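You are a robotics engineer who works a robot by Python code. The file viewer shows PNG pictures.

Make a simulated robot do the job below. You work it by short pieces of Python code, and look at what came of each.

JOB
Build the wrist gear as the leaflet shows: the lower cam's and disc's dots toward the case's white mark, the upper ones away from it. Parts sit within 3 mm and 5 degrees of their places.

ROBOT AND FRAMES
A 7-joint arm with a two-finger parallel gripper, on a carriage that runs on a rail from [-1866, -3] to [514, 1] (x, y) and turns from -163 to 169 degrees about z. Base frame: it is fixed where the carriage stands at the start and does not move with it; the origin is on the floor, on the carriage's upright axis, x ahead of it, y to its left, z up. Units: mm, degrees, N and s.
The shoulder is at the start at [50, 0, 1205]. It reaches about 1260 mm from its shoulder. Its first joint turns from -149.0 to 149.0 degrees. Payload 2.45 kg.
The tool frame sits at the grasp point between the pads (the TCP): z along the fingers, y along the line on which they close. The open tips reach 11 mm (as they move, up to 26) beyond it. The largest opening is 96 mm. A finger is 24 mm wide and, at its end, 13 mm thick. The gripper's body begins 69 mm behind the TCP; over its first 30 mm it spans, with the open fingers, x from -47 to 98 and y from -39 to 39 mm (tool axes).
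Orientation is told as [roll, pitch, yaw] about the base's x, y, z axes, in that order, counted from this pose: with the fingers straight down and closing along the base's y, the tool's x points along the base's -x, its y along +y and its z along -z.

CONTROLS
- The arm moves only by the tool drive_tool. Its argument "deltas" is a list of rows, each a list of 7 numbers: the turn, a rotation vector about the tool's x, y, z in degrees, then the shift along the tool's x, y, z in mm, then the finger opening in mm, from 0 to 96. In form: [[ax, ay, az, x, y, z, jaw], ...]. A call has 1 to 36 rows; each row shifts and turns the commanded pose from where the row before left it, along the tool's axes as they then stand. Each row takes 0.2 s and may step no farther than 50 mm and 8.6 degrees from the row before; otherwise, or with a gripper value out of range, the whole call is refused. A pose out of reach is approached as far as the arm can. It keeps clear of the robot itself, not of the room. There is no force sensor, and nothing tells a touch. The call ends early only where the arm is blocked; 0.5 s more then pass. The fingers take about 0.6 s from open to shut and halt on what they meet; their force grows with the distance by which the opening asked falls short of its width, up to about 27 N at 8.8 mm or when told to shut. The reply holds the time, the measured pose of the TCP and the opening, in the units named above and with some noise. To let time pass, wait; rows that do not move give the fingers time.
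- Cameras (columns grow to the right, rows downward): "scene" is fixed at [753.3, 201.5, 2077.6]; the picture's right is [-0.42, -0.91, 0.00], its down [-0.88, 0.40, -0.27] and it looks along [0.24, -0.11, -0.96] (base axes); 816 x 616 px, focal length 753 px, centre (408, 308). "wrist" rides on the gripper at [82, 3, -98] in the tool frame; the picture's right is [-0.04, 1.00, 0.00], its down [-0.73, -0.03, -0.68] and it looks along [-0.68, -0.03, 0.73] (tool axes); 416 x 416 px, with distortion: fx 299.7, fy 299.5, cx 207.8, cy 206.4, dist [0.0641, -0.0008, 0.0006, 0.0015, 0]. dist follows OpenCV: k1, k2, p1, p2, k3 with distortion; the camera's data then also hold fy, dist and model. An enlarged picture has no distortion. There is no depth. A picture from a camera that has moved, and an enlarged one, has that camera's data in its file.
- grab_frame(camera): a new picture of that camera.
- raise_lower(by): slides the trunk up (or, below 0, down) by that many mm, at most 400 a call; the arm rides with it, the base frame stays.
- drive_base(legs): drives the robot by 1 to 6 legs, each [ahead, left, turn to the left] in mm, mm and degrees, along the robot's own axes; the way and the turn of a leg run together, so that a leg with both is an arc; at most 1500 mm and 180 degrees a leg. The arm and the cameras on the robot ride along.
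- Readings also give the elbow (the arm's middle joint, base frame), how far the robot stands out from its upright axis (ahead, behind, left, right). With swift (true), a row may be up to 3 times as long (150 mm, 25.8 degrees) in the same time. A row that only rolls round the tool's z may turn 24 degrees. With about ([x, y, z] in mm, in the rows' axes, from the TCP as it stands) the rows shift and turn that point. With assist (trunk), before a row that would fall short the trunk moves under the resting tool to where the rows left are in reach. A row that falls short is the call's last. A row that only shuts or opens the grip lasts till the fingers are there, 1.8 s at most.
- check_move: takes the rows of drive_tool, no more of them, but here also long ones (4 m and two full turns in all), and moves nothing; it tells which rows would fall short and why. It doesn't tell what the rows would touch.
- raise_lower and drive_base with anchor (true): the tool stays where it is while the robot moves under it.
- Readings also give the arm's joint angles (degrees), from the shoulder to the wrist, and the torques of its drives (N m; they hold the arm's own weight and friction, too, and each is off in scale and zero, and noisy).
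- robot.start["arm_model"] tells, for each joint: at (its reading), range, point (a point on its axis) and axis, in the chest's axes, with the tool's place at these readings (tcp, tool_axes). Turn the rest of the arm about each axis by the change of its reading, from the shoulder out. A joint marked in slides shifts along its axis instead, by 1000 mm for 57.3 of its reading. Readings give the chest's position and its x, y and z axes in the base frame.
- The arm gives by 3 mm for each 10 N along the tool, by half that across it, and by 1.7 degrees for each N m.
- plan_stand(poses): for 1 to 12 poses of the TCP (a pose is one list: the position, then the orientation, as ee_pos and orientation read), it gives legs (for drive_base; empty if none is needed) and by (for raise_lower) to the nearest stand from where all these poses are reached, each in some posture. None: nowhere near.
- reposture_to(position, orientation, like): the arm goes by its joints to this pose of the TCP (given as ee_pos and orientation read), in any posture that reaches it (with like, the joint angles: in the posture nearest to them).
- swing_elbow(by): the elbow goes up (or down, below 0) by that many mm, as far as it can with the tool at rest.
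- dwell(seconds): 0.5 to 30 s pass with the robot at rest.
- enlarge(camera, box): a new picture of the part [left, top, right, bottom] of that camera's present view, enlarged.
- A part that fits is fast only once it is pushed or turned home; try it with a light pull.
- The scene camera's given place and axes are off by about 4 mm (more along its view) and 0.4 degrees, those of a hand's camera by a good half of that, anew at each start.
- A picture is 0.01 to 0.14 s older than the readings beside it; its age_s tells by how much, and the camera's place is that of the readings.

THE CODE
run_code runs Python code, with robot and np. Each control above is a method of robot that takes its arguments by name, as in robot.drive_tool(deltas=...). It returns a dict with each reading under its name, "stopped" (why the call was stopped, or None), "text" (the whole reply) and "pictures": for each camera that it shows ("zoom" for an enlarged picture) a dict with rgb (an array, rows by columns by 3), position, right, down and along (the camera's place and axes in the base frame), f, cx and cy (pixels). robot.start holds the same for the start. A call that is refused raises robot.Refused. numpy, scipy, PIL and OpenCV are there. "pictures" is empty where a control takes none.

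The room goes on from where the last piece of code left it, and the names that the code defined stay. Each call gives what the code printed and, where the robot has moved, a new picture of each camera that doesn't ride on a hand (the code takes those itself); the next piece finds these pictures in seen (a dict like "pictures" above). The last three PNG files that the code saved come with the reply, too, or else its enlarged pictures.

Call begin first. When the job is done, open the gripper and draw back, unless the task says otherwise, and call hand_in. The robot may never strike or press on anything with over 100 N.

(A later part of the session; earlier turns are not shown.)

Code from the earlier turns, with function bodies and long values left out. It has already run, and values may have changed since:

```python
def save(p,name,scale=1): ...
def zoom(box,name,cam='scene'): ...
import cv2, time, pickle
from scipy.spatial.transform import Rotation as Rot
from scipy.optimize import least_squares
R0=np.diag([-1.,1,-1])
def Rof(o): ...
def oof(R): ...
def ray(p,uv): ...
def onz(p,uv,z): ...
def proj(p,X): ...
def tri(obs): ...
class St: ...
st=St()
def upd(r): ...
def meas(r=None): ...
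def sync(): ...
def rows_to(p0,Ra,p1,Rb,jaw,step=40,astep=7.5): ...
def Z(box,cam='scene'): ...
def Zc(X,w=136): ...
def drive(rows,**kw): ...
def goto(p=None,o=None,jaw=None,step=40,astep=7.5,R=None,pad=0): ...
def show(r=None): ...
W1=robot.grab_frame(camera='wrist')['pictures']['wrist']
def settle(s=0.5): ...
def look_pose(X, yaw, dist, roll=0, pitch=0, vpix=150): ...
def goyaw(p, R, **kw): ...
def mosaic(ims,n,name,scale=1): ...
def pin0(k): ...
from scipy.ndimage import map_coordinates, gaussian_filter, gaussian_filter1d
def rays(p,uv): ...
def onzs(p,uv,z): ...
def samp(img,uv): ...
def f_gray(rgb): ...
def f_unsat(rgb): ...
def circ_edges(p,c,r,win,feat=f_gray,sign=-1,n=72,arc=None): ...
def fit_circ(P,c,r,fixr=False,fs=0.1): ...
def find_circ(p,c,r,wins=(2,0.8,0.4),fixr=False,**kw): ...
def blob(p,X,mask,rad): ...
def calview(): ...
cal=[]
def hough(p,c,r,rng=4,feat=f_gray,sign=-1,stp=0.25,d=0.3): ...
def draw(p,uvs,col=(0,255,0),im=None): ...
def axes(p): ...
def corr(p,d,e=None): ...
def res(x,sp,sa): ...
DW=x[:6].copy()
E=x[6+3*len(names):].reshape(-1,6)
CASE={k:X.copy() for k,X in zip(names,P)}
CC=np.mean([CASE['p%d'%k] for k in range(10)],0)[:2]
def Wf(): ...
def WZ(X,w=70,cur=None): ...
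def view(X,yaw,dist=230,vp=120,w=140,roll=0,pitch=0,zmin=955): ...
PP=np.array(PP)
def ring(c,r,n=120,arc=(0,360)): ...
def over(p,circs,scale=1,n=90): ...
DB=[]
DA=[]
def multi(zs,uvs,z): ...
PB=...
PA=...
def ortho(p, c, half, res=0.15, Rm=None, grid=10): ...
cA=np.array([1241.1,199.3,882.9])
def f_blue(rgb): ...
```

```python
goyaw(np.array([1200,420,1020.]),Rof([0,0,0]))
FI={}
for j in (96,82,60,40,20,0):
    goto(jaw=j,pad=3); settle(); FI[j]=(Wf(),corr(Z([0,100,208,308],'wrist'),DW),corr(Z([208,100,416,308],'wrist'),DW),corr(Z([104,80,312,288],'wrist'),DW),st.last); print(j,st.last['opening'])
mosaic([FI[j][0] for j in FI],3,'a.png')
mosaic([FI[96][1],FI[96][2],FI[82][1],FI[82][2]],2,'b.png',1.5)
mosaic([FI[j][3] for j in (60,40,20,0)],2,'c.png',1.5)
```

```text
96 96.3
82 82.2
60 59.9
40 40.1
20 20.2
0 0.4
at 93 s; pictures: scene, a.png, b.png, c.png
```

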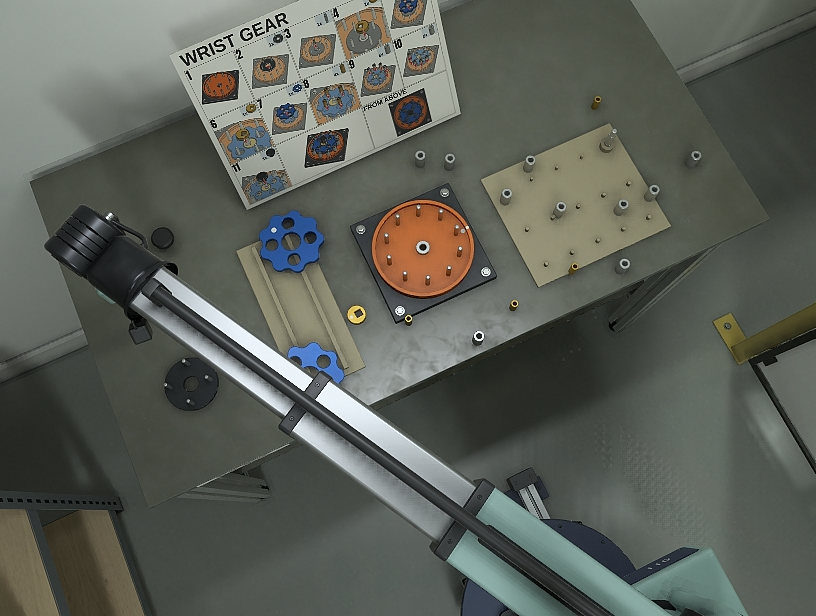

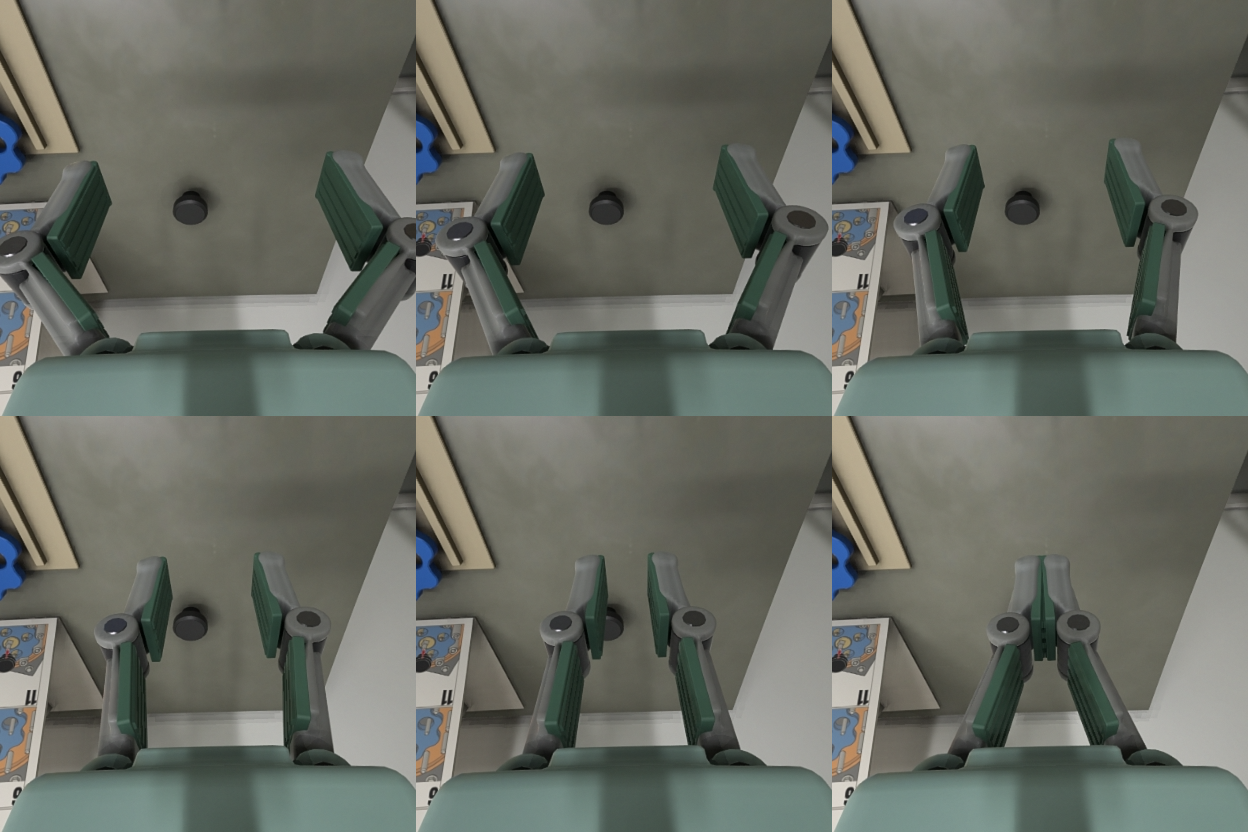

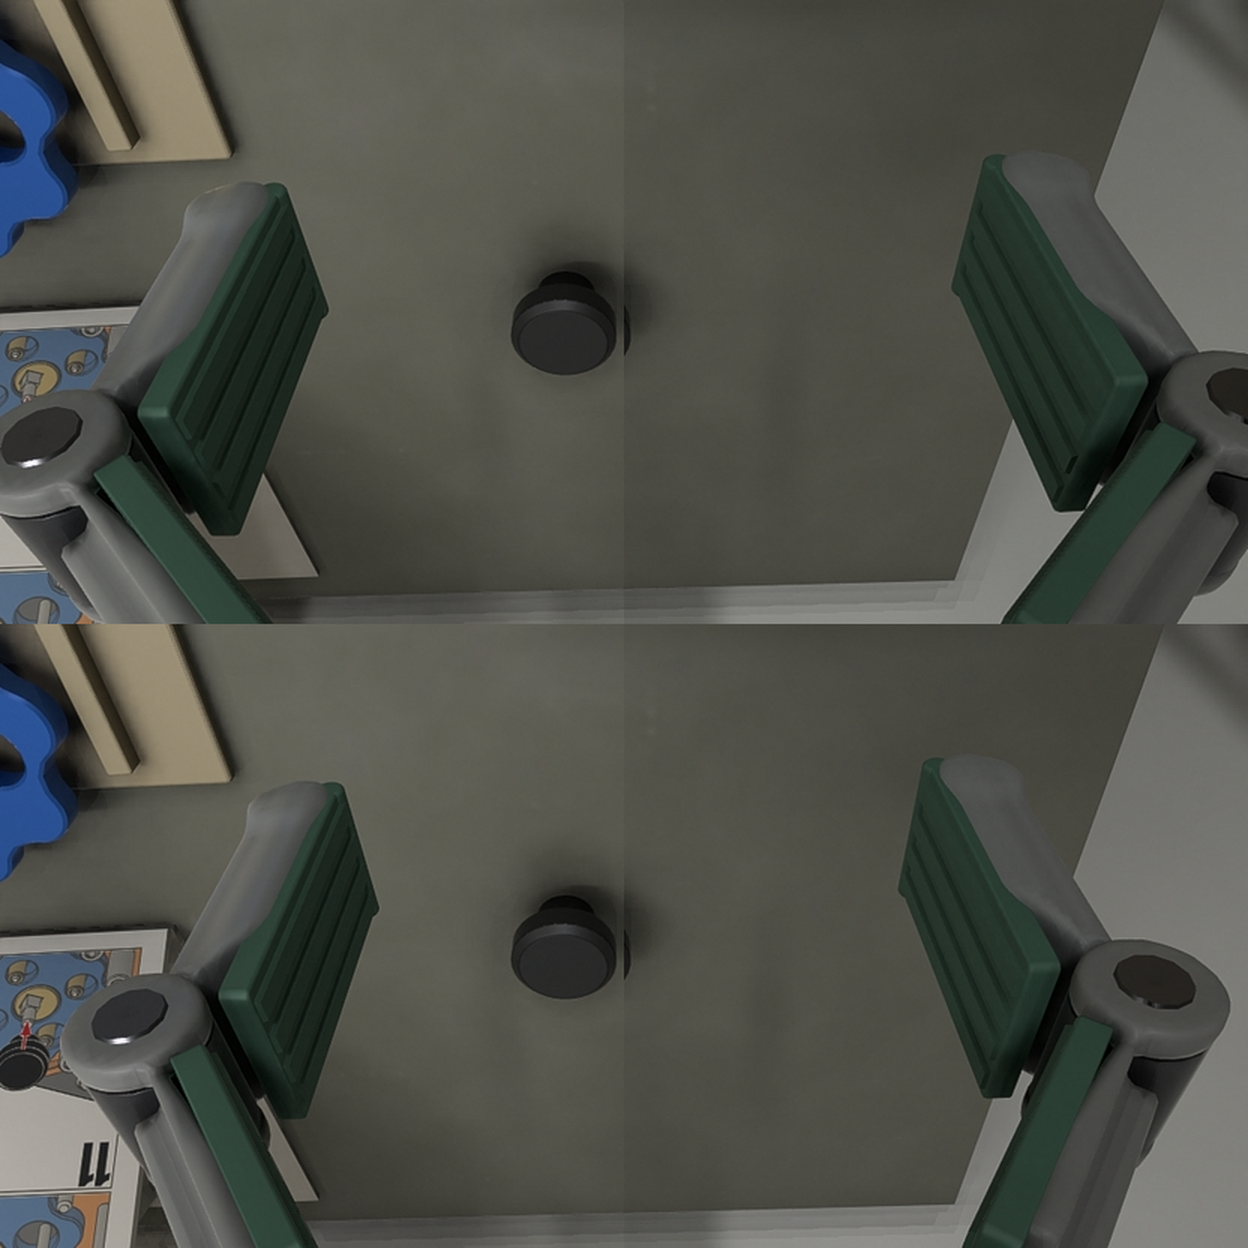

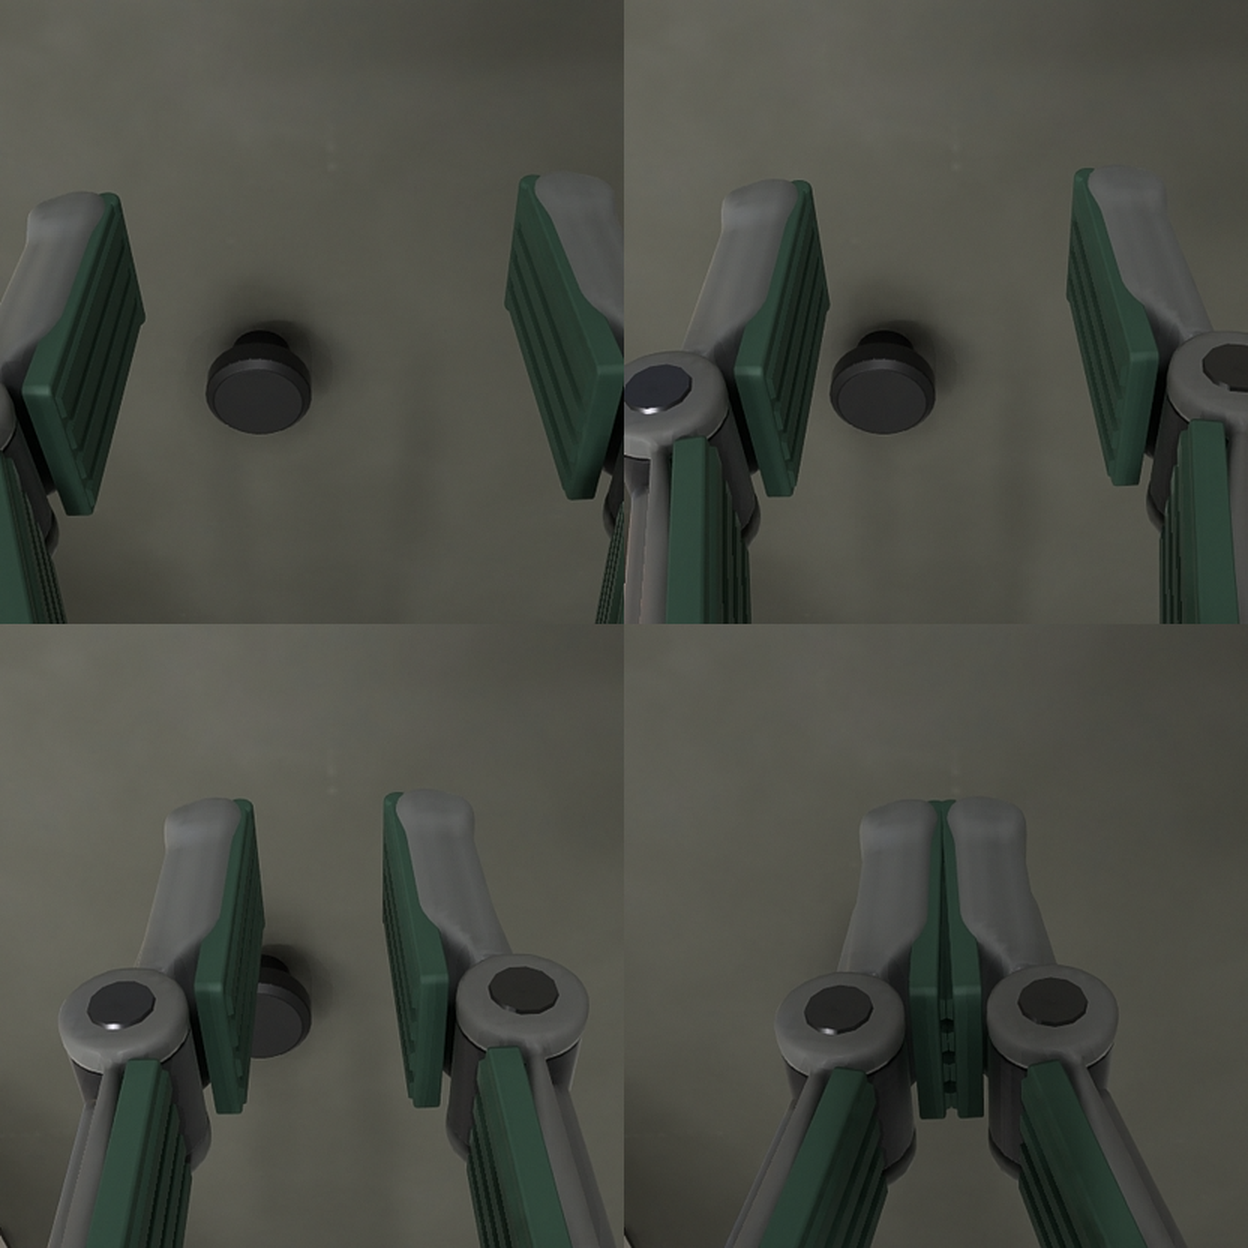

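```python
def totool(p,r):
    t,R=meas(r); q=dict(p); q['position']=R.T@(p['position']-t)
    for k in('right','down','along'): q[k]=R.T@p[k]
    return q
print(totool(FI[96][0],FI[96][4])['position'],totool(FI[0][0],FI[0][4])['position'])
def onax(p,uv,ax,val):
    o,d=ray(p,uv); return o+d*(val-o[ax])/d[ax]
dat={96:[(1,(287,186)),(1,(328,311)),(2,(360,158)),(2,(328,290)),(1,(163,415)),(1,(240,532)),(2,(494,382)),(2,(434,510))],82:[(1,(343,161)),(1,(378,285)),(2,(299,137)),(2,(274,265))],
60:[(3,(119,195)),(3,(145,320)),(3,(521,178)),(3,(504,304))],40:[(3,(187,183)),(3,(205,305)),(3,(451,171)),(3,(443,297))],20:[(3,(253,177)),(3,(264,301)),(3,(385,170)),(3,(383,294))],0:[(3,(318,177))]}
for j,l in dat.items():
    print(j)
    for n,(i,uv) in enumerate(l):
        p=totool(FI[j][i],FI[j][4]); uv=np.array(uv)/1.5; sg=-1 if (n//2)%2==0 else 1
        print('   ',onax(p,uv,1,sg*FI[j][4]['opening']/2),onax(p,uv,0,11 if n%2==0 else -11))
```

```text
[ 85.     1.43 -97.97] [ 85.     1.43 -97.97]
96
    [ 13.27 -48.15   9.34] [ 11.   -49.72  12.73]
    [-10.07 -48.15   8.55] [-11.   -48.63   9.59]
    [13.48 48.15  9.93] [11.   49.77 13.67]
    [-10.11  48.15   8.94] [-11.    48.59   9.94]
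    [ 16.07 -48.15 -36.04] [ 11.   -51.79 -31.49]
    [ -7.18 -48.15 -34.61] [-11.   -50.2  -31.99]
    [ 15.99  48.15 -35.21] [ 11.    51.52 -30.68]
    [ -5.86  48.15 -35.33] [-11.    50.79 -31.79]
82
    [ 13.87 -41.1   14.38] [ 11.   -42.82  18.92]
    [ -9.62 -41.1   14.  ] [-11.   -41.72  15.64]
    [13.48 41.1  15.93] [11.   42.47 19.87]
    [-10.    41.1   15.32] [-11.    41.52  16.51]
60
    [ 14.27 -29.95  19.8 ] [ 11.   -31.4   25.24]
    [ -9.46 -29.95  19.41] [-11.   -30.46  21.33]
    [14.   29.95 20.86] [11.   31.15 25.87]
    [-9.97 29.95 21.12] [-11.    30.26  22.41]
40
    [ 14.19 -20.05  22.66] [ 11.   -21.02  28.09]
    [ -8.79 -20.05  22.06] [-11.   -20.56  24.89]
    [13.41 20.05 24.63] [11.   20.68 28.75]
    [-9.87 20.05 23.43] [-11.    20.27  24.88]
20
    [ 14.1  -10.1   23.86] [ 11.   -10.6   29.18]
    [ -8.54 -10.1   22.29] [-11.   -10.4   25.45]
    [13.16 10.1  26.08] [11.   10.36 29.81]
    [-10.83  10.1   26.05] [-11.    10.12  26.28]
0
    [14.67 -0.2  22.17] [11.   -0.28 28.44]
at 93 s; pictures: none, as the robot has not moved
```

```python
for i,v in enumerate(cal):
    a=totool(v['w'],v['r']); b=totool(corr(v['w'],DW,E[i]),v['r']); t,R=meas(v['r'])
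    print(i,np.round(oof(R)),a['position'],b['position'],'base diff',v['w']['position']-(t+R@[82,3,-98]),a['along']*100,a['right']*100)
```

```text
0 [  -0.    0. -120.] [ 82.65   3.08 -98.81] [ 83.28   1.62 -97.55] base diff [0.4  0.52 0.81] [-67.93  -2.79  73.33] [-4.17 99.91 -0.06]
1 [  -0.   -0. -160.] [ 82.13   3.35 -97.5 ] [ 83.05   1.54 -96.54] base diff [ 0.24 -0.28 -0.5 ] [-67.62  -2.55  73.63] [-3.76 99.93  0.02]
2 [  0.  -0. -90.] [ 81.43   3.1  -99.44] [ 82.2    1.44 -98.26] base diff [ 0.1  -0.57  1.44] [-67.82  -3.04  73.43] [-4.19 99.92  0.27]
3 [  0.   0. -45.] [ 82.3    3.98 -97.69] [ 83.23   2.06 -97.1 ] base diff [ 0.48  0.9  -0.3 ] [-68.07  -2.92  73.2 ] [-3.94 99.92  0.33]
4 [ 0. -0. -0.] [ 82.47   4.13 -97.88] [ 83.62   0.95 -97.58] base diff [-0.46  1.13 -0.12] [-67.91  -2.53  73.36] [-3.72 99.93  0.03]
5 [  0. -20.   0.] [ 81.44   2.62 -98.69] [ 82.42   0.98 -97.73] base diff [ 0.29 -0.39  0.84] [-67.79  -2.92  73.46] [-4.17 99.92  0.13]
6 [ 0. 20.  0.] [ 81.36   2.9  -97.79] [ 82.67   1.35 -97.17] base diff [ 0.53 -0.1  -0.41] [-67.95  -2.47  73.33] [-3.92 99.92 -0.28]
7 [20.  0. -0.] [ 82.23   3.21 -98.78] [ 82.47   1.57 -97.01] base diff [-0.23 -0.08  0.81] [-67.98  -2.55  73.29] [-3.93 99.92 -0.16]
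8 [-20.   0.  -0.] [ 83.56   1.92 -97.53] [ 83.29   0.95 -97.13] base diff [-1.56 -1.18 -0.07] [-67.79  -2.53  73.47] [-3.93 99.92 -0.19]
9 [ 0. -0. 45.] [  82.56    2.65 -100.73] [ 83.16   1.46 -99.  ] base diff [-0.16 -0.66  2.73] [-67.76  -2.48  73.5 ] [-3.89 99.93 -0.21]
10 [ 0. -0. 90.] [ 81.74   4.74 -98.7 ] [ 83.12   2.69 -97.46] base diff [-1.74  0.25  0.71] [-67.82  -2.95  73.43] [-4.1  99.92  0.21]
11 [  0.  -0. 125.] [ 81.57   4.15 -97.59] [ 82.46   2.22 -97.18] base diff [-1.19 -0.31 -0.41] [-67.72  -2.72  73.54] [-4.06 99.92 -0.05]
12 [  0.  -0. 160.] [ 82.98   2.9  -97.64] [ 83.47   1.61 -97.37] base diff [ 0.95 -0.24 -0.36] [-67.92  -2.91  73.33] [-4.12 99.91  0.16]
at 93 s; pictures: none, as the robot has not moved
```

```python
TT=[totool(corr(v['w'],DW,E[i]),v['r']) for i,v in enumerate(cal)]
CT=np.mean([t['position'] for t in TT],0); CA=Rot.from_matrix([axes(t) for t in TT]).mean().as_matrix(); print(CT,CA.T*100)
def tip(j): return 26-(55.6-np.sqrt(55.6**2-(j/2-10)**2))
def setpose(p,t,R):
    q=dict(p); q['position']=t+R@CT; q['right'],q['down'],q['along']=(R@CA).T; return q
def toolof(p):
    R=Rot.from_matrix(axes(p)@CA.T).as_matrix(); return p['position']-R@CT,R
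def intool(p): return setpose(p,np.zeros(3),np.eye(3))
def fuse(p):
    t1,R1=toolof(corr(p,DW)); t2,R2=meas()
    return setpose(p,(t1+t2)/2,Rot.from_matrix([R1,R2]).mean().as_matrix())
def Wf(): return fuse(robot.grab_frame(camera='wrist')['pictures']['wrist'])
def WZ(X,w=70,cur=None):
    cur=cur or Wf()
    u,v=proj(cur,X)[0]
    if not(0<=u<416 and 0<=v<416): return None
    u=np.clip(u,w/2,416-w/2);v=np.clip(v,w/2,416-w/2)
    return setpose(Z([u-w/2,v-w/2,u+w/2,v+w/2],'wrist'),*toolof(cur))
goto(jaw=96)
KN=[view([1338,395,878],yaw,220,vp,75) for yaw,vp in ((0,170),(-45,120),(-110,170))]
goto([1200,300,1030],-60)
C1=[view([1083,148,866],yaw,230,120,75) for yaw in (-90,0,60)]
mosaic([b for a,b in KN]+[b for a,b in C1],3,'a.png')
```

```text
[ 82.96   1.57 -97.47] [[ -4.3   99.91  -0.34]
 [-73.28  -3.38 -67.96]
 [-67.91  -2.67  73.36]]
at 111 s; pictures: scene, a.png
```

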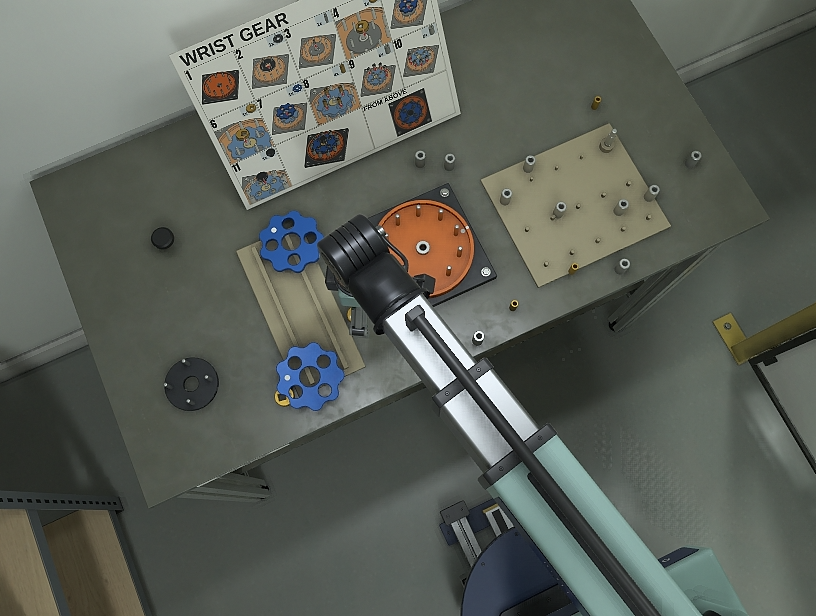

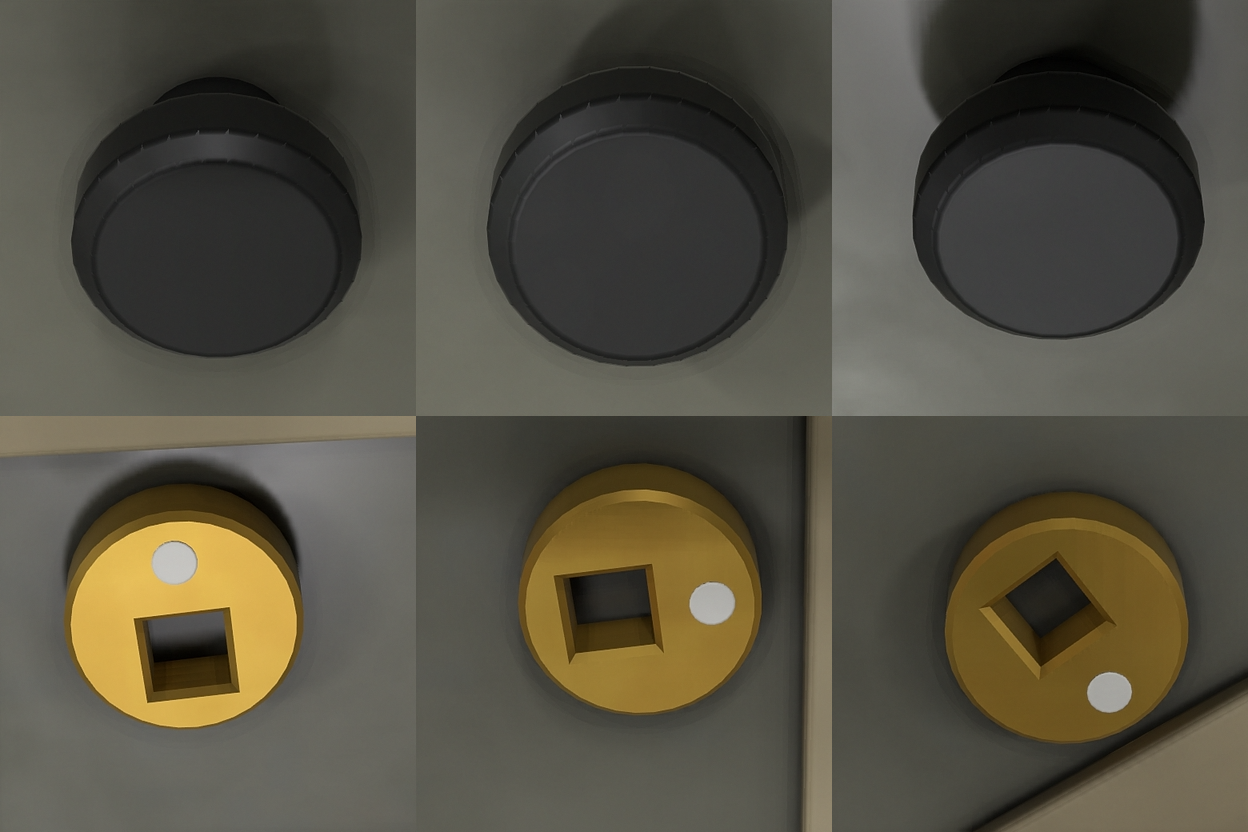

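```python
zs=[b for a,b in C1]
Q=multi(zs,[[(174,147),(134,202),(230,191),(240,276),(147,286)],[(296,187),(139,159),(236,149),(247,236),(154,247)],[(277,276),(225,136),(282,208),(208,263),(147,192)]],869)
print(np.linalg.norm(Q[1:]-np.roll(Q[1:],1,0),axis=1),Q[1:].mean(0))
zt=Q[:,2].mean()
for p in zs:
    c=hough(p,[*(Q[1:].mean(0)+(Q[0]-Q[1:].mean(0))*4/13.5)[:2],zt],14.8,sign=0); o=find_circ(p,c,14.8,wins=(.7,.4),sign=0); print(o[:3])
    for uv in []: pass
X,e=tri(list(zip([b for a,b in KN],[(216,258),(221,245),(226,240)]))); print(X,e)
cK=X
ims=[over(b,[(cK,14.5),(cK-[0,0,2.5],17.5),(cK-[0,0,10],17.5),([cK[0],cK[1],860],9)]) for a,b in KN]
cc=o[0]
ims+=[over(b,[(cc,14.8),(cc-[0,0,1],15.8),(cc-[0,0,9],15.8)]) for b in zs]
mosaic(ims,3,'a.png')
```

```text
[1078.99  159.37  870.62] [0.33 0.64 0.47]
[1073.47  151.72  870.22] [0.33 0.61 0.51]
[1085.84  152.8   870.39] [0.39 0.65 0.37]
[1086.92  140.23  870.34] [0.41 0.72 0.44]
[1074.33  139.32  870.44] [0.35 0.71 0.56]
[12.44 12.42 12.62 12.62] [1080.14  146.02  870.35]
(array([1079.79,  149.6 ,  870.4 ]), np.float64(14.882106651094237), 1.0)
(array([1079.19,  150.25,  870.4 ]), np.float64(14.872560754732943), 0.9861111111111112)
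(array([1080.27,  150.  ,  870.4 ]), np.float64(14.899934381633189), 0.9444444444444444)
[1340.15  395.52  886.31] [0.5022294307656537, 0.37913649879239936, 0.5819917118156502]
at 111 s; pictures: a.png
```

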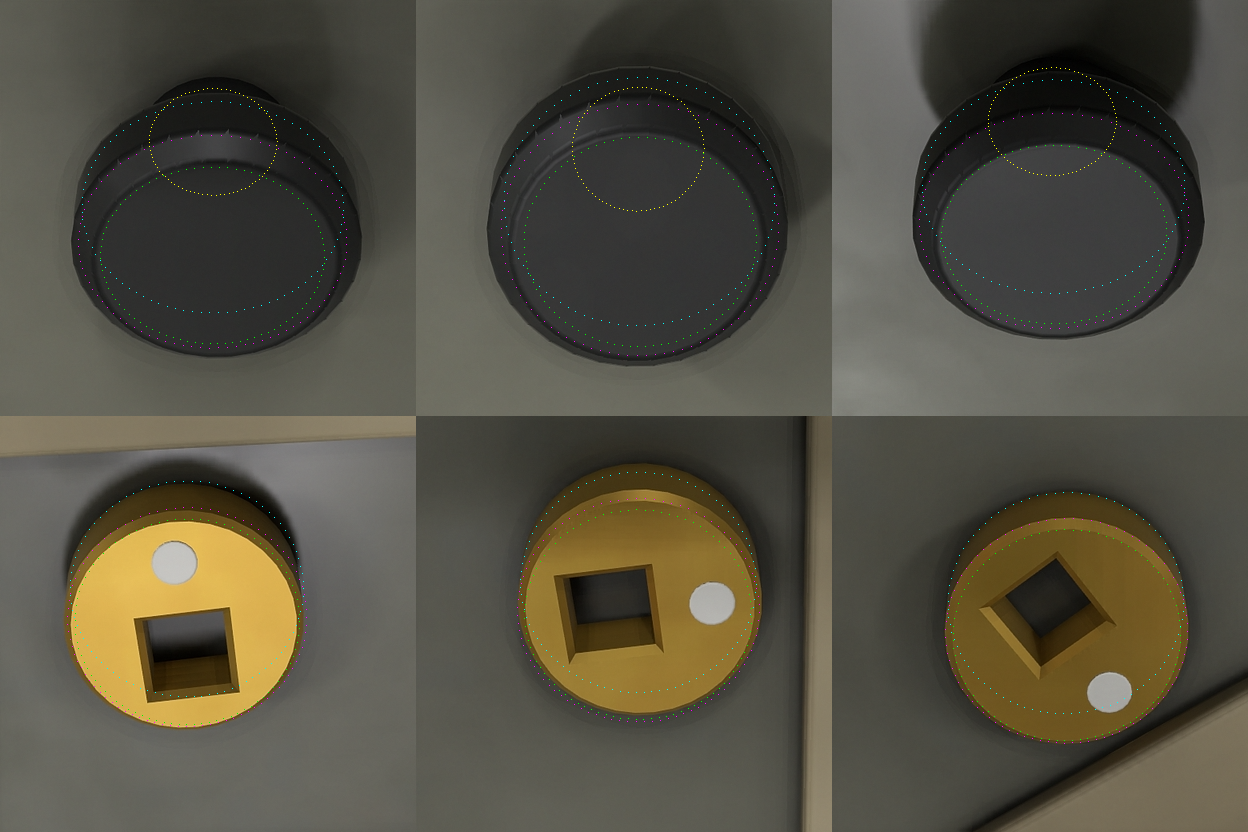

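```python
goto([1130,-200,1050],0)
SH=[view([1181,-379,895],yaw,220,vp,110,pitch=pi) for yaw,vp,pi in ((0,150,0),(-90,150,0),(60,150,0))]
mosaic([a for a,b in SH]+[b for a,b in SH],3,'a.png')
```

```text
at 124 s; pictures: scene, a.png
```

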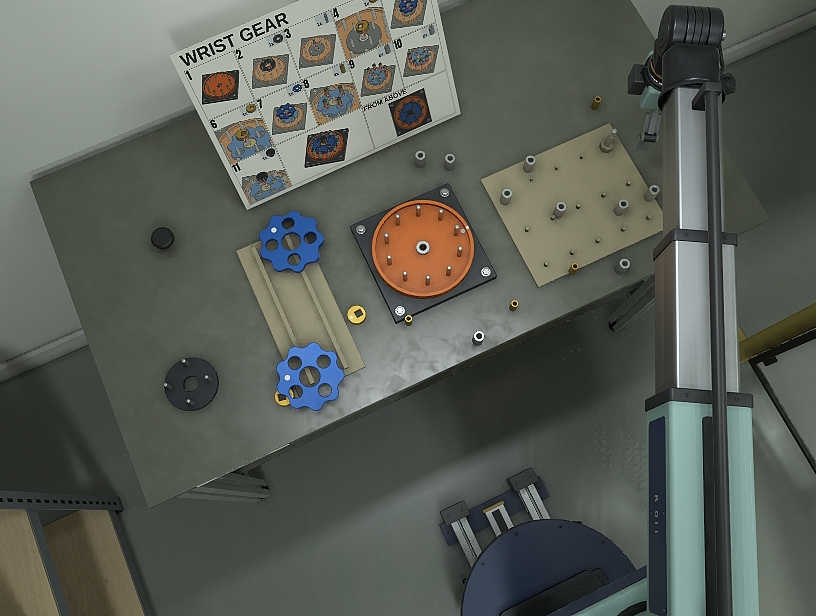

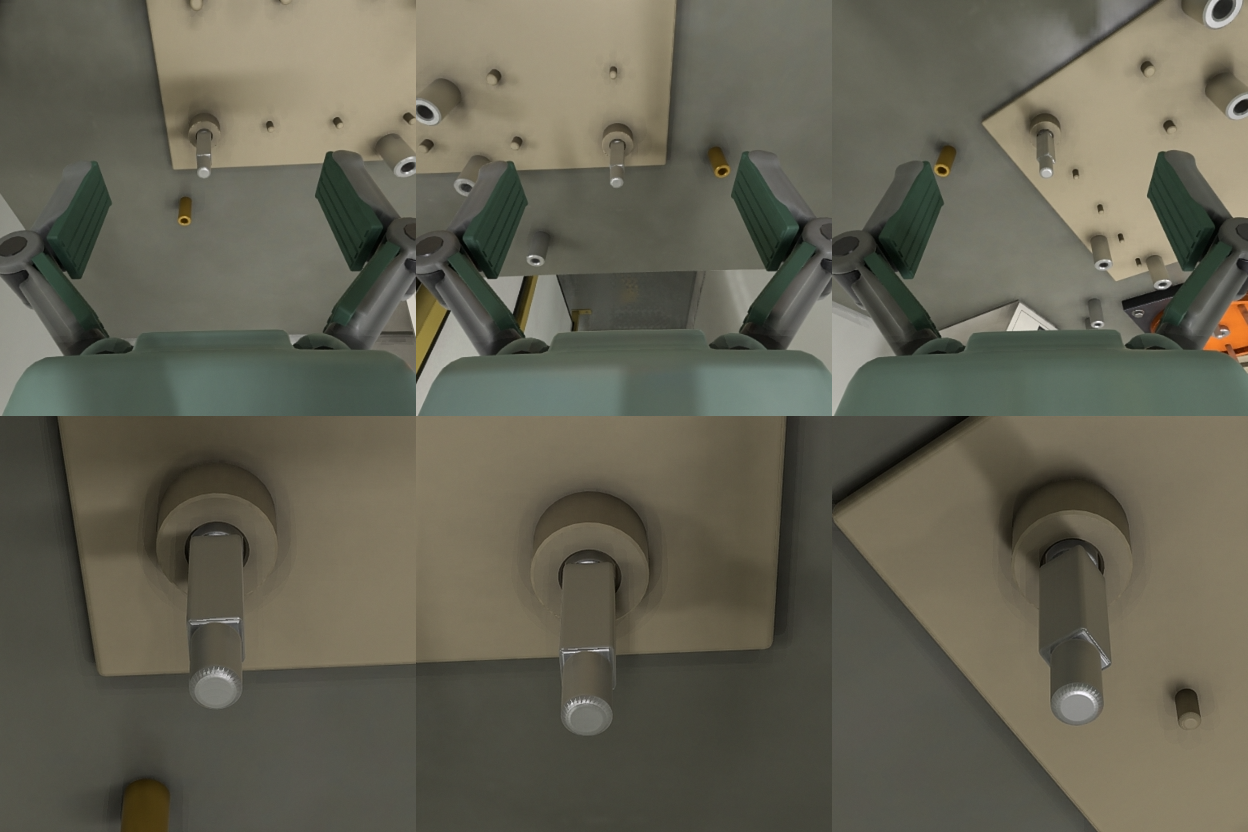

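```python
X,e=tri(list(zip([b for a,b in SH],[(216,273),(171,302),(245,291)]))); print(X,e); cS=X
SH.append(view([1181,-379,895],0,240,175,100,pitch=-25,zmin=945)); show()
def vplane(p,c,half_w,z0,z1,res=0.1):
    d=np.array(c[:2])-p['position'][:2]; d/=np.linalg.norm(d); s=np.array([d[1],-d[0]])
    a,b=np.meshgrid(np.arange(-half_w,half_w+1e-6,res),np.arange(z1,z0-1e-6,-res))
    X=np.stack([c[0]+a*s[0],c[1]+a*s[1],b],-1); uv=proj(p,X.reshape(-1,3)).reshape(*a.shape,2).astype(np.float32)
    im=cv2.remap(np.ascontiguousarray(p['rgb']),uv[...,0],uv[...,1],cv2.INTER_CUBIC)
    for z in np.arange(np.ceil(z0/5)*5,z1,5):
        y=int(round((z1-z)/res)); cv2.putText(im,'%d'%z,(0,y+4),0,0.35,(255,255,0),1)
        for t in np.arange(-10,11,5): cv2.drawMarker(im,(int(round((t+half_w)/res)),y),(0,255,0),cv2.MARKER_CROSS,3,1)
    return im
mosaic([vplane(b,cS,16,855,935) for a,b in SH],4,'a.png'); save(SH[-1][0],'b.png',2)
```

```text
[1174.31 -377.51  925.22] [0.5509904010984568, 0.3502806069450176, 0.32939002430350833]
t 126.5 pos [1083.7, -371.0, 952.5] ori [0.0, -25.0, -0.2] open 96.0 | cmd [1084.77 -375.57  953.21] [  0. -25.   0.]
at 126 s; pictures: scene, a.png, b.png
```

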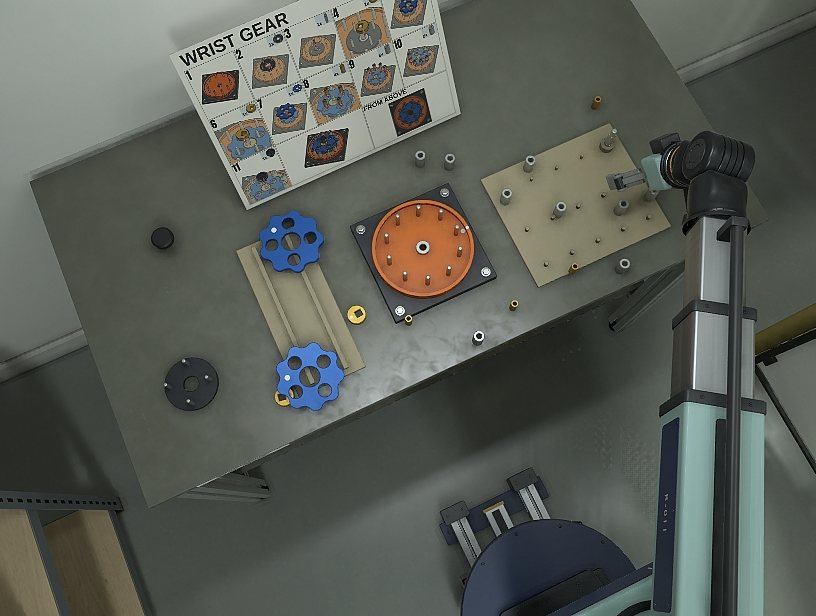

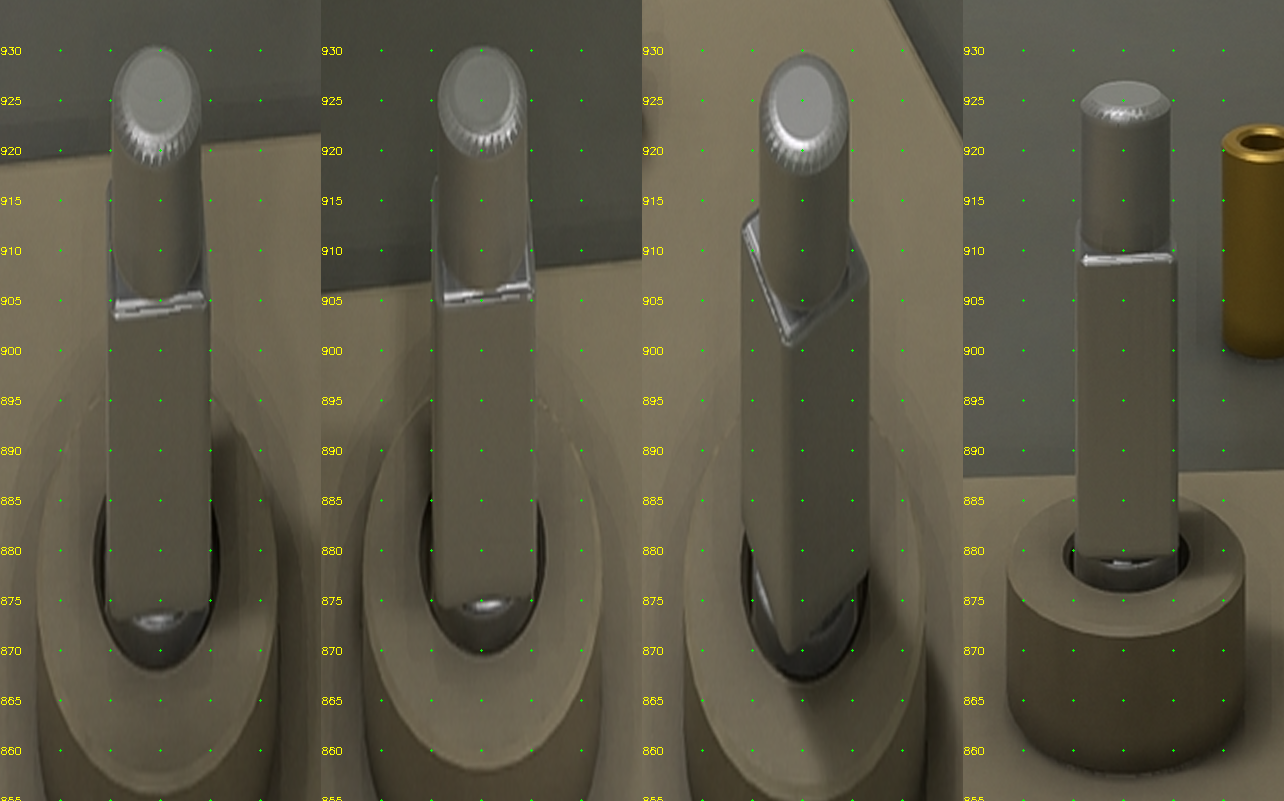

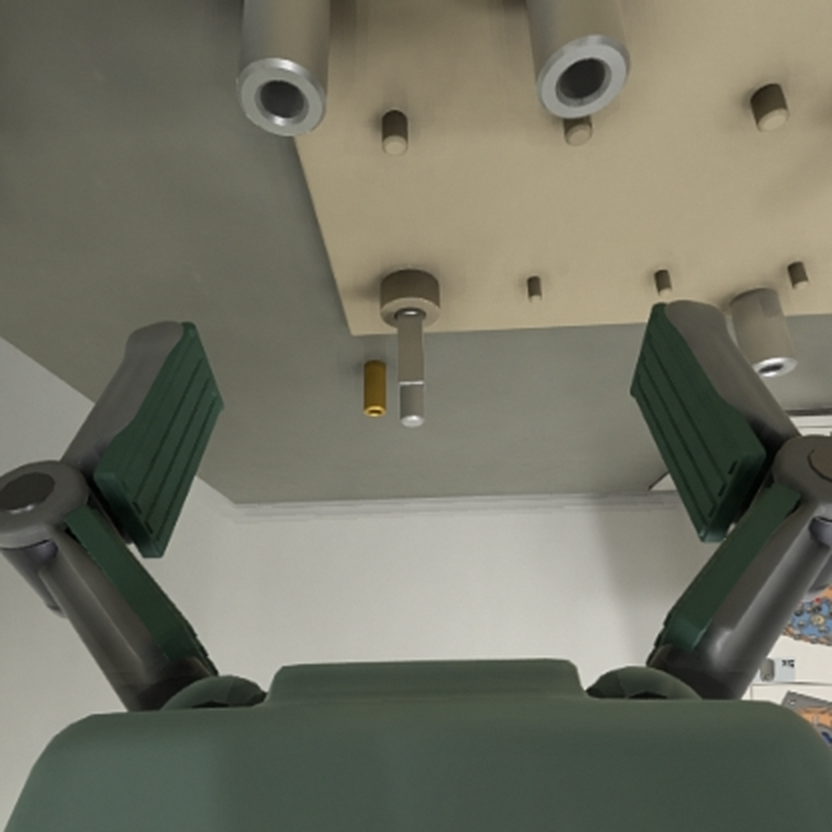

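```python
def pose_now():
    cur=Wf(); return (*toolof(cur),cur)
def resync():
    settle(); t,R,cur=pose_now(); st.p,st.R=t,R; return cur
def locate(keys=None,verbose=False,minq=0.85):
    t,R,cur=pose_now(); ob=[]
    for k in keys or ['p%d'%i for i in range(10)]+['dot']:
        X=CASE[k]; u=proj(cur,X)[0]
        if not(10<u[0]<406 and 10<u[1]<320): continue
        p=WZ(X,70,cur); r=2.78 if k=='dot' else 3.98
        c=hough(p,X,r,rng=2.5,feat=f_unsat); o=find_circ(p,c,r,wins=(0.6,0.4,0.4),feat=f_unsat)
        if o is None or o[2]<minq or abs(o[1]-r)>0.12: continue
        ob.append((k,p,proj(p,o[0])[0]))
    def f(x):
        RR=Rot.from_rotvec(x[3:],degrees=True).as_matrix()@R
        return np.concatenate([np.ravel([(proj(setpose(p,t+x[:3],RR),CASE[k])[0]-uv)/0.4 for k,p,uv in ob]),x[:3]/0.6,x[3:]/0.12])
    s=least_squares(f,np.zeros(6),loss='soft_l1'); x=s.x
    if verbose: print('locate',[k for k,_,_ in ob],'dx',x,'rms',np.sqrt(np.mean(s.fun[:2*len(ob)]**2)*0.16).round(2) if ob else None)
    t2,R2=t+x[:3],Rot.from_rotvec(x[3:],degrees=True).as_matrix()@R
    return t2,R2,setpose(cur,t2,R2),len(ob)
goto([1100,-300,1030],0); goto([1133,2,960],-45); resync()
for d in ([0,0,0],[0.5,0,0],[0,0.5,0],[-1,0,0],[0,-1,0],[0,0,-5],[0,0,5],[0.3,0.3,0]):
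    goto(st.p+d); settle(); t,R,cur,n=locate(); print(d,'true-cmd',t-st.p,oof(R)-oof(st.R),n,'meas-true',meas()[0]-t)
```

```text
[0, 0, 0] true-cmd [-0.07  0.54 -0.75] [ 0.03 -0.05  0.09] 7 meas-true [ 1.13 -0.66  0.35]
[0.5, 0, 0] true-cmd [ 0.33  0.12 -0.75] [ 0.03 -0.05  0.09] 7 meas-true [-0.08 -0.24  0.25]
[0, 0.5, 0] true-cmd [ 0.34 -0.37 -0.75] [ 0.03 -0.04  0.09] 7 meas-true [-0.09 -0.26  0.25]
[-1, 0, 0] true-cmd [ 0.43  0.08 -0.77] [ 0.03 -0.05  0.09] 7 meas-true [ 0.23 -0.8  -0.03]
[0, -1, 0] true-cmd [ 0.04  0.17 -0.78] [ 0.02 -0.06  0.08] 7 meas-true [ 1.71  1.21 -0.22]
[0, 0, -5] true-cmd [-0.02  0.16 -0.22] [ 0.02 -0.04  0.08] 7 meas-true [ 0.58 -1.18 -0.99]
[0, 0, 5] true-cmd [ 0.04  0.17 -0.77] [ 0.04 -0.05  0.09] 7 meas-true [0.02 0.41 0.97]
[0.3, 0.3, 0] true-cmd [0.13 0.8  0.23] [ 0.03 -0.04  0.09] 7 meas-true [ 0.72 -0.92 -0.03]
at 138 s; pictures: scene, 504_zoom.png, 505_zoom.png, 506_zoom.png
```

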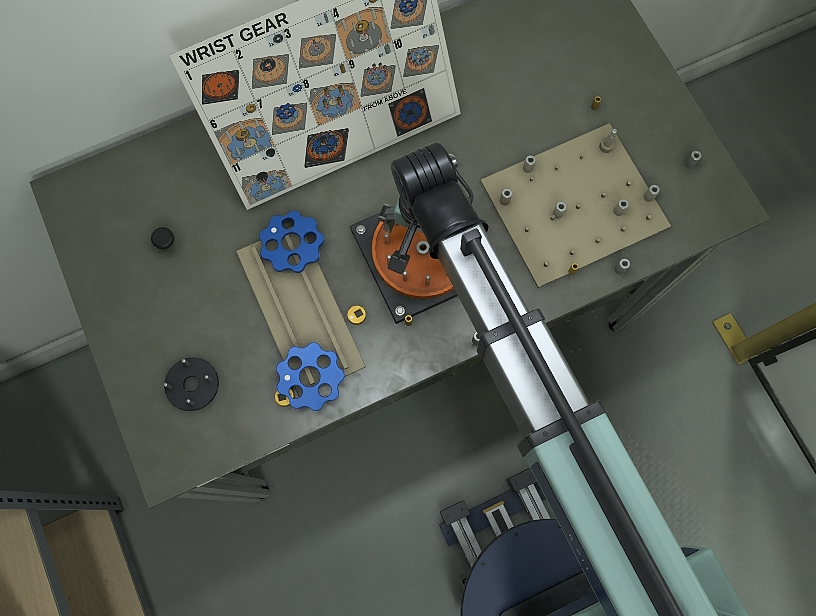

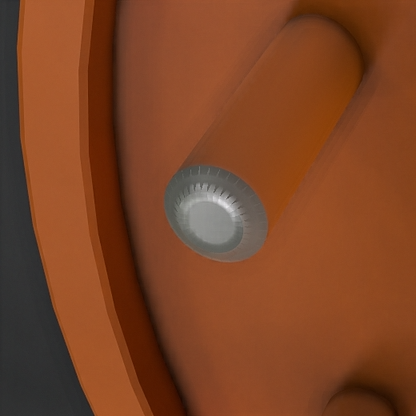

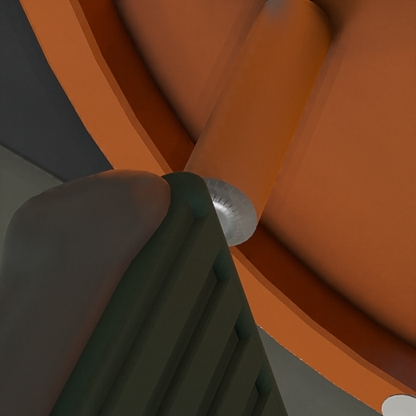

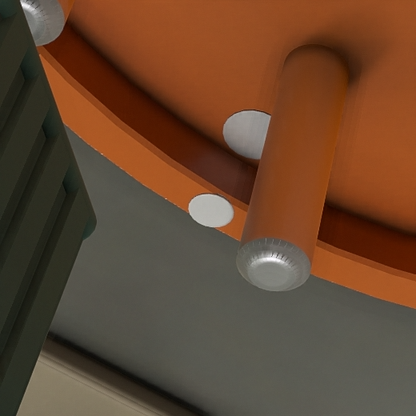

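```python
t,R,cur,n=locate(); st.p,st.R=t,R
goto([1133,2,1000],-13.8); goto([1088.3,442.3,990],-13.8,jaw=88); goto([1088.3,442.3,930]); settle(); show()
cur=Wf(); t,R=toolof(cur); print(t,oof(R))
def pin_find(X,cur,r=2.98,rng=3,feat=f_gray,sign=-1):
    p=WZ(X,70,cur); c=hough(p,X,r,rng=rng,feat=feat,sign=sign); o=find_circ(p,c,r,wins=(0.6,0.4,0.4),feat=feat,sign=sign); return o,p
ims=[]
for X in PP:
    o,p=pin_find(X-[0,0,1],cur); print(o[:3]); ims.append(draw(p,o[3]))
mosaic(ims+[cur],3,'a.png')
```

```text
t 143.9 pos [1087.8, 441.0, 929.4] ori [0.0, 0.0, -13.6] open 88.3 | cmd [1088.3  442.3  930. ] [  0.    0.  -13.8]
[1086.97  440.61  929.47] [ -0.08   0.04 -13.64]
(array([1080.84,  410.59,  894.64]), np.float64(2.7263444875532095), 0.7916666666666666)
(array([1121.23,  434.35,  894.74]), np.float64(2.6772402868968364), 0.7361111111111112)
(array([1056.41,  450.76,  894.09]), np.float64(3.073785348699263), 0.9583333333333334)
(array([1096.91,  474.87,  894.62]), np.float64(2.6994874049173085), 0.8333333333333334)
at 144 s; pictures: scene, a.png
```

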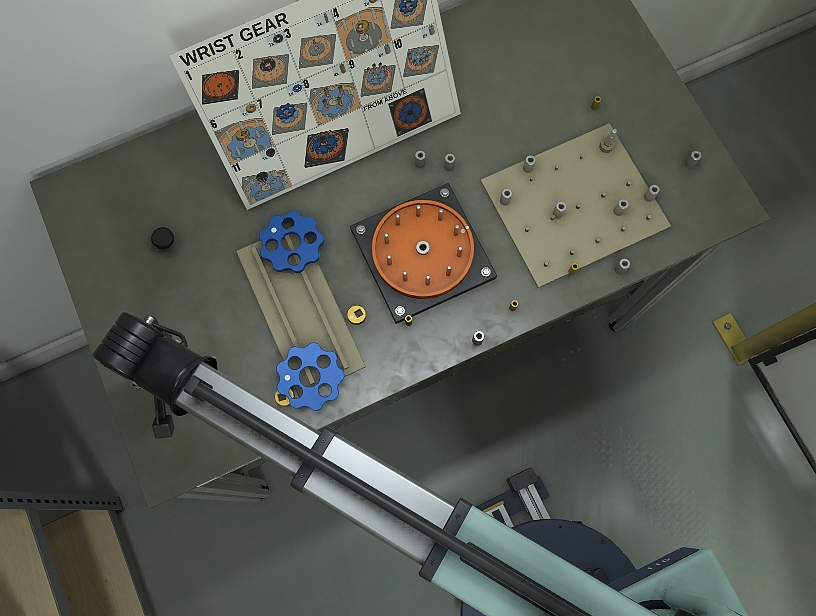

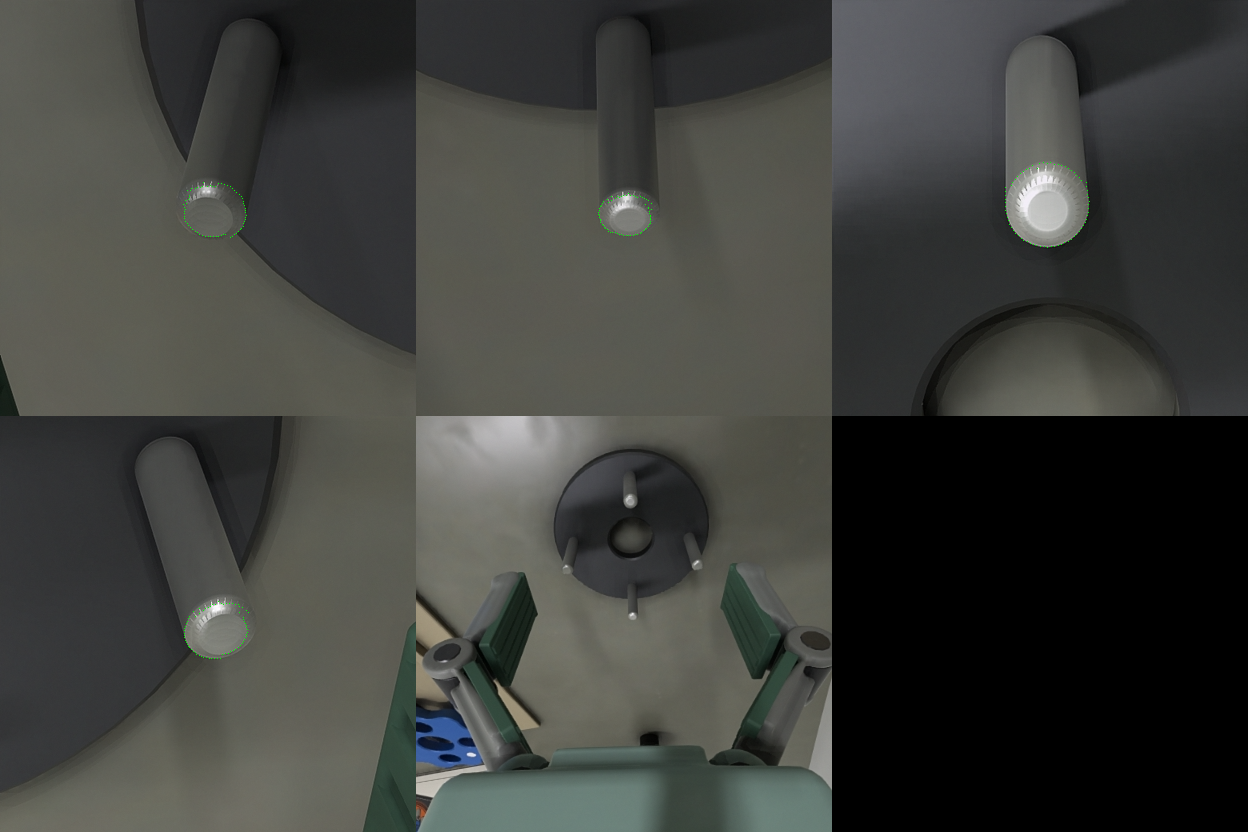

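```python
st.p=t.copy()
goto([1088.7,442.5,896],step=10); settle(); w0=Wf()
def grip(j,slow_to=None,n=4):
    if slow_to is not None:
        j0=st.jaw; drive([[0,0,0,0,0,0,float(a)] for a in np.linspace(j0,slow_to,n+1)[1:]]+[[0,0,0,0,0,0,float(slow_to)]]); st.jaw=slow_to
    goto(jaw=j,pad=2); settle(); return st.last['opening']
print(grip(60,70)); w1=Wf(); show()
goto(st.p+[0,0,30],step=8); settle(); show(); w2=Wf()
mosaic([w0,w1,w2],3,'a.png')
```

```text
71.8
t 148.7 pos [1089.6, 442.9, 896.2] ori [0.0, 0.0, -13.6] open 71.8 | cmd [1088.7  442.5  896. ] [  0.    0.  -13.8]
t 150.5 pos [1089.4, 443.0, 926.4] ori [0.0, 0.1, -13.6] open 71.8 | cmd [1088.7  442.5  926. ] [  0.    0.  -13.8]
at 151 s; pictures: scene, a.png
```

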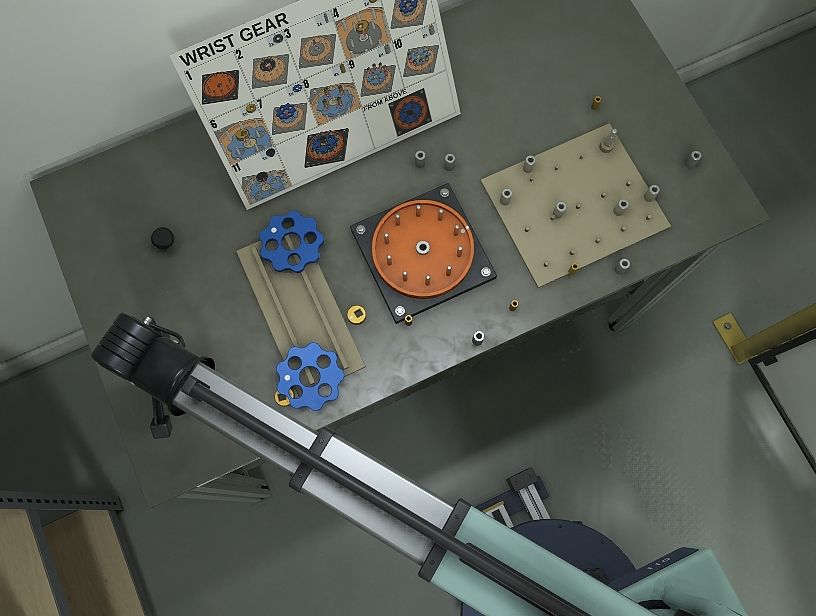

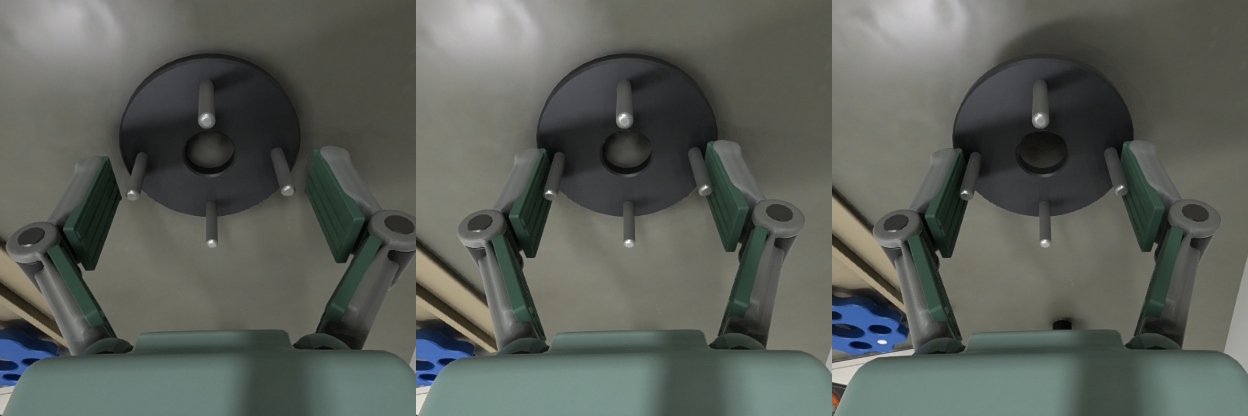

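```python
MARK=-89.78
goto(st.p+[0,0,65],step=20); goto([CC[0],CC[1],990],MARK+45,step=25,astep=4); goto([CC[0],CC[1],965],step=10); settle()
t,R,cur,n=locate(verbose=True); st.p,st.R=t,R; print(t,oof(R))
def inhand(p): return setpose(p,np.zeros(3),R0)
def HZ(X,w=70):
    cur=inhand(robot.start['wristcal'])
    u,v=proj(cur,X)[0]; u=np.clip(u,w/2,416-w/2);v=np.clip(v,w/2,416-w/2)
    return inhand(Z([u-w/2,v-w/2,u+w/2,v+w/2],'wrist'))
robot.start['wristcal']=W1
h=HZ([0,0,-30],200); h2=HZ([0,0,-30],80)
mosaic([cur,over(h,[([0,0,-29.7],43),([0,0,-29.7],13.3),([33,0,-1],3),([-33,0,-1],3),([0,33,-1],3),([0,-33,-1],3)]),over(h2,[([0,0,-29.7],13.3)])],3,'a.png',1.3)
```

```text
locate ['p4', 'p5', 'p7', 'p8', 'p9'] dx [-0.53 -0.56 -0.14 -0.03 -0.01  0.06] rms 0.13
[1134.45    3.6   963.92] [ -0.07   0.22 -44.57]
at 157 s; pictures: scene, a.png
```

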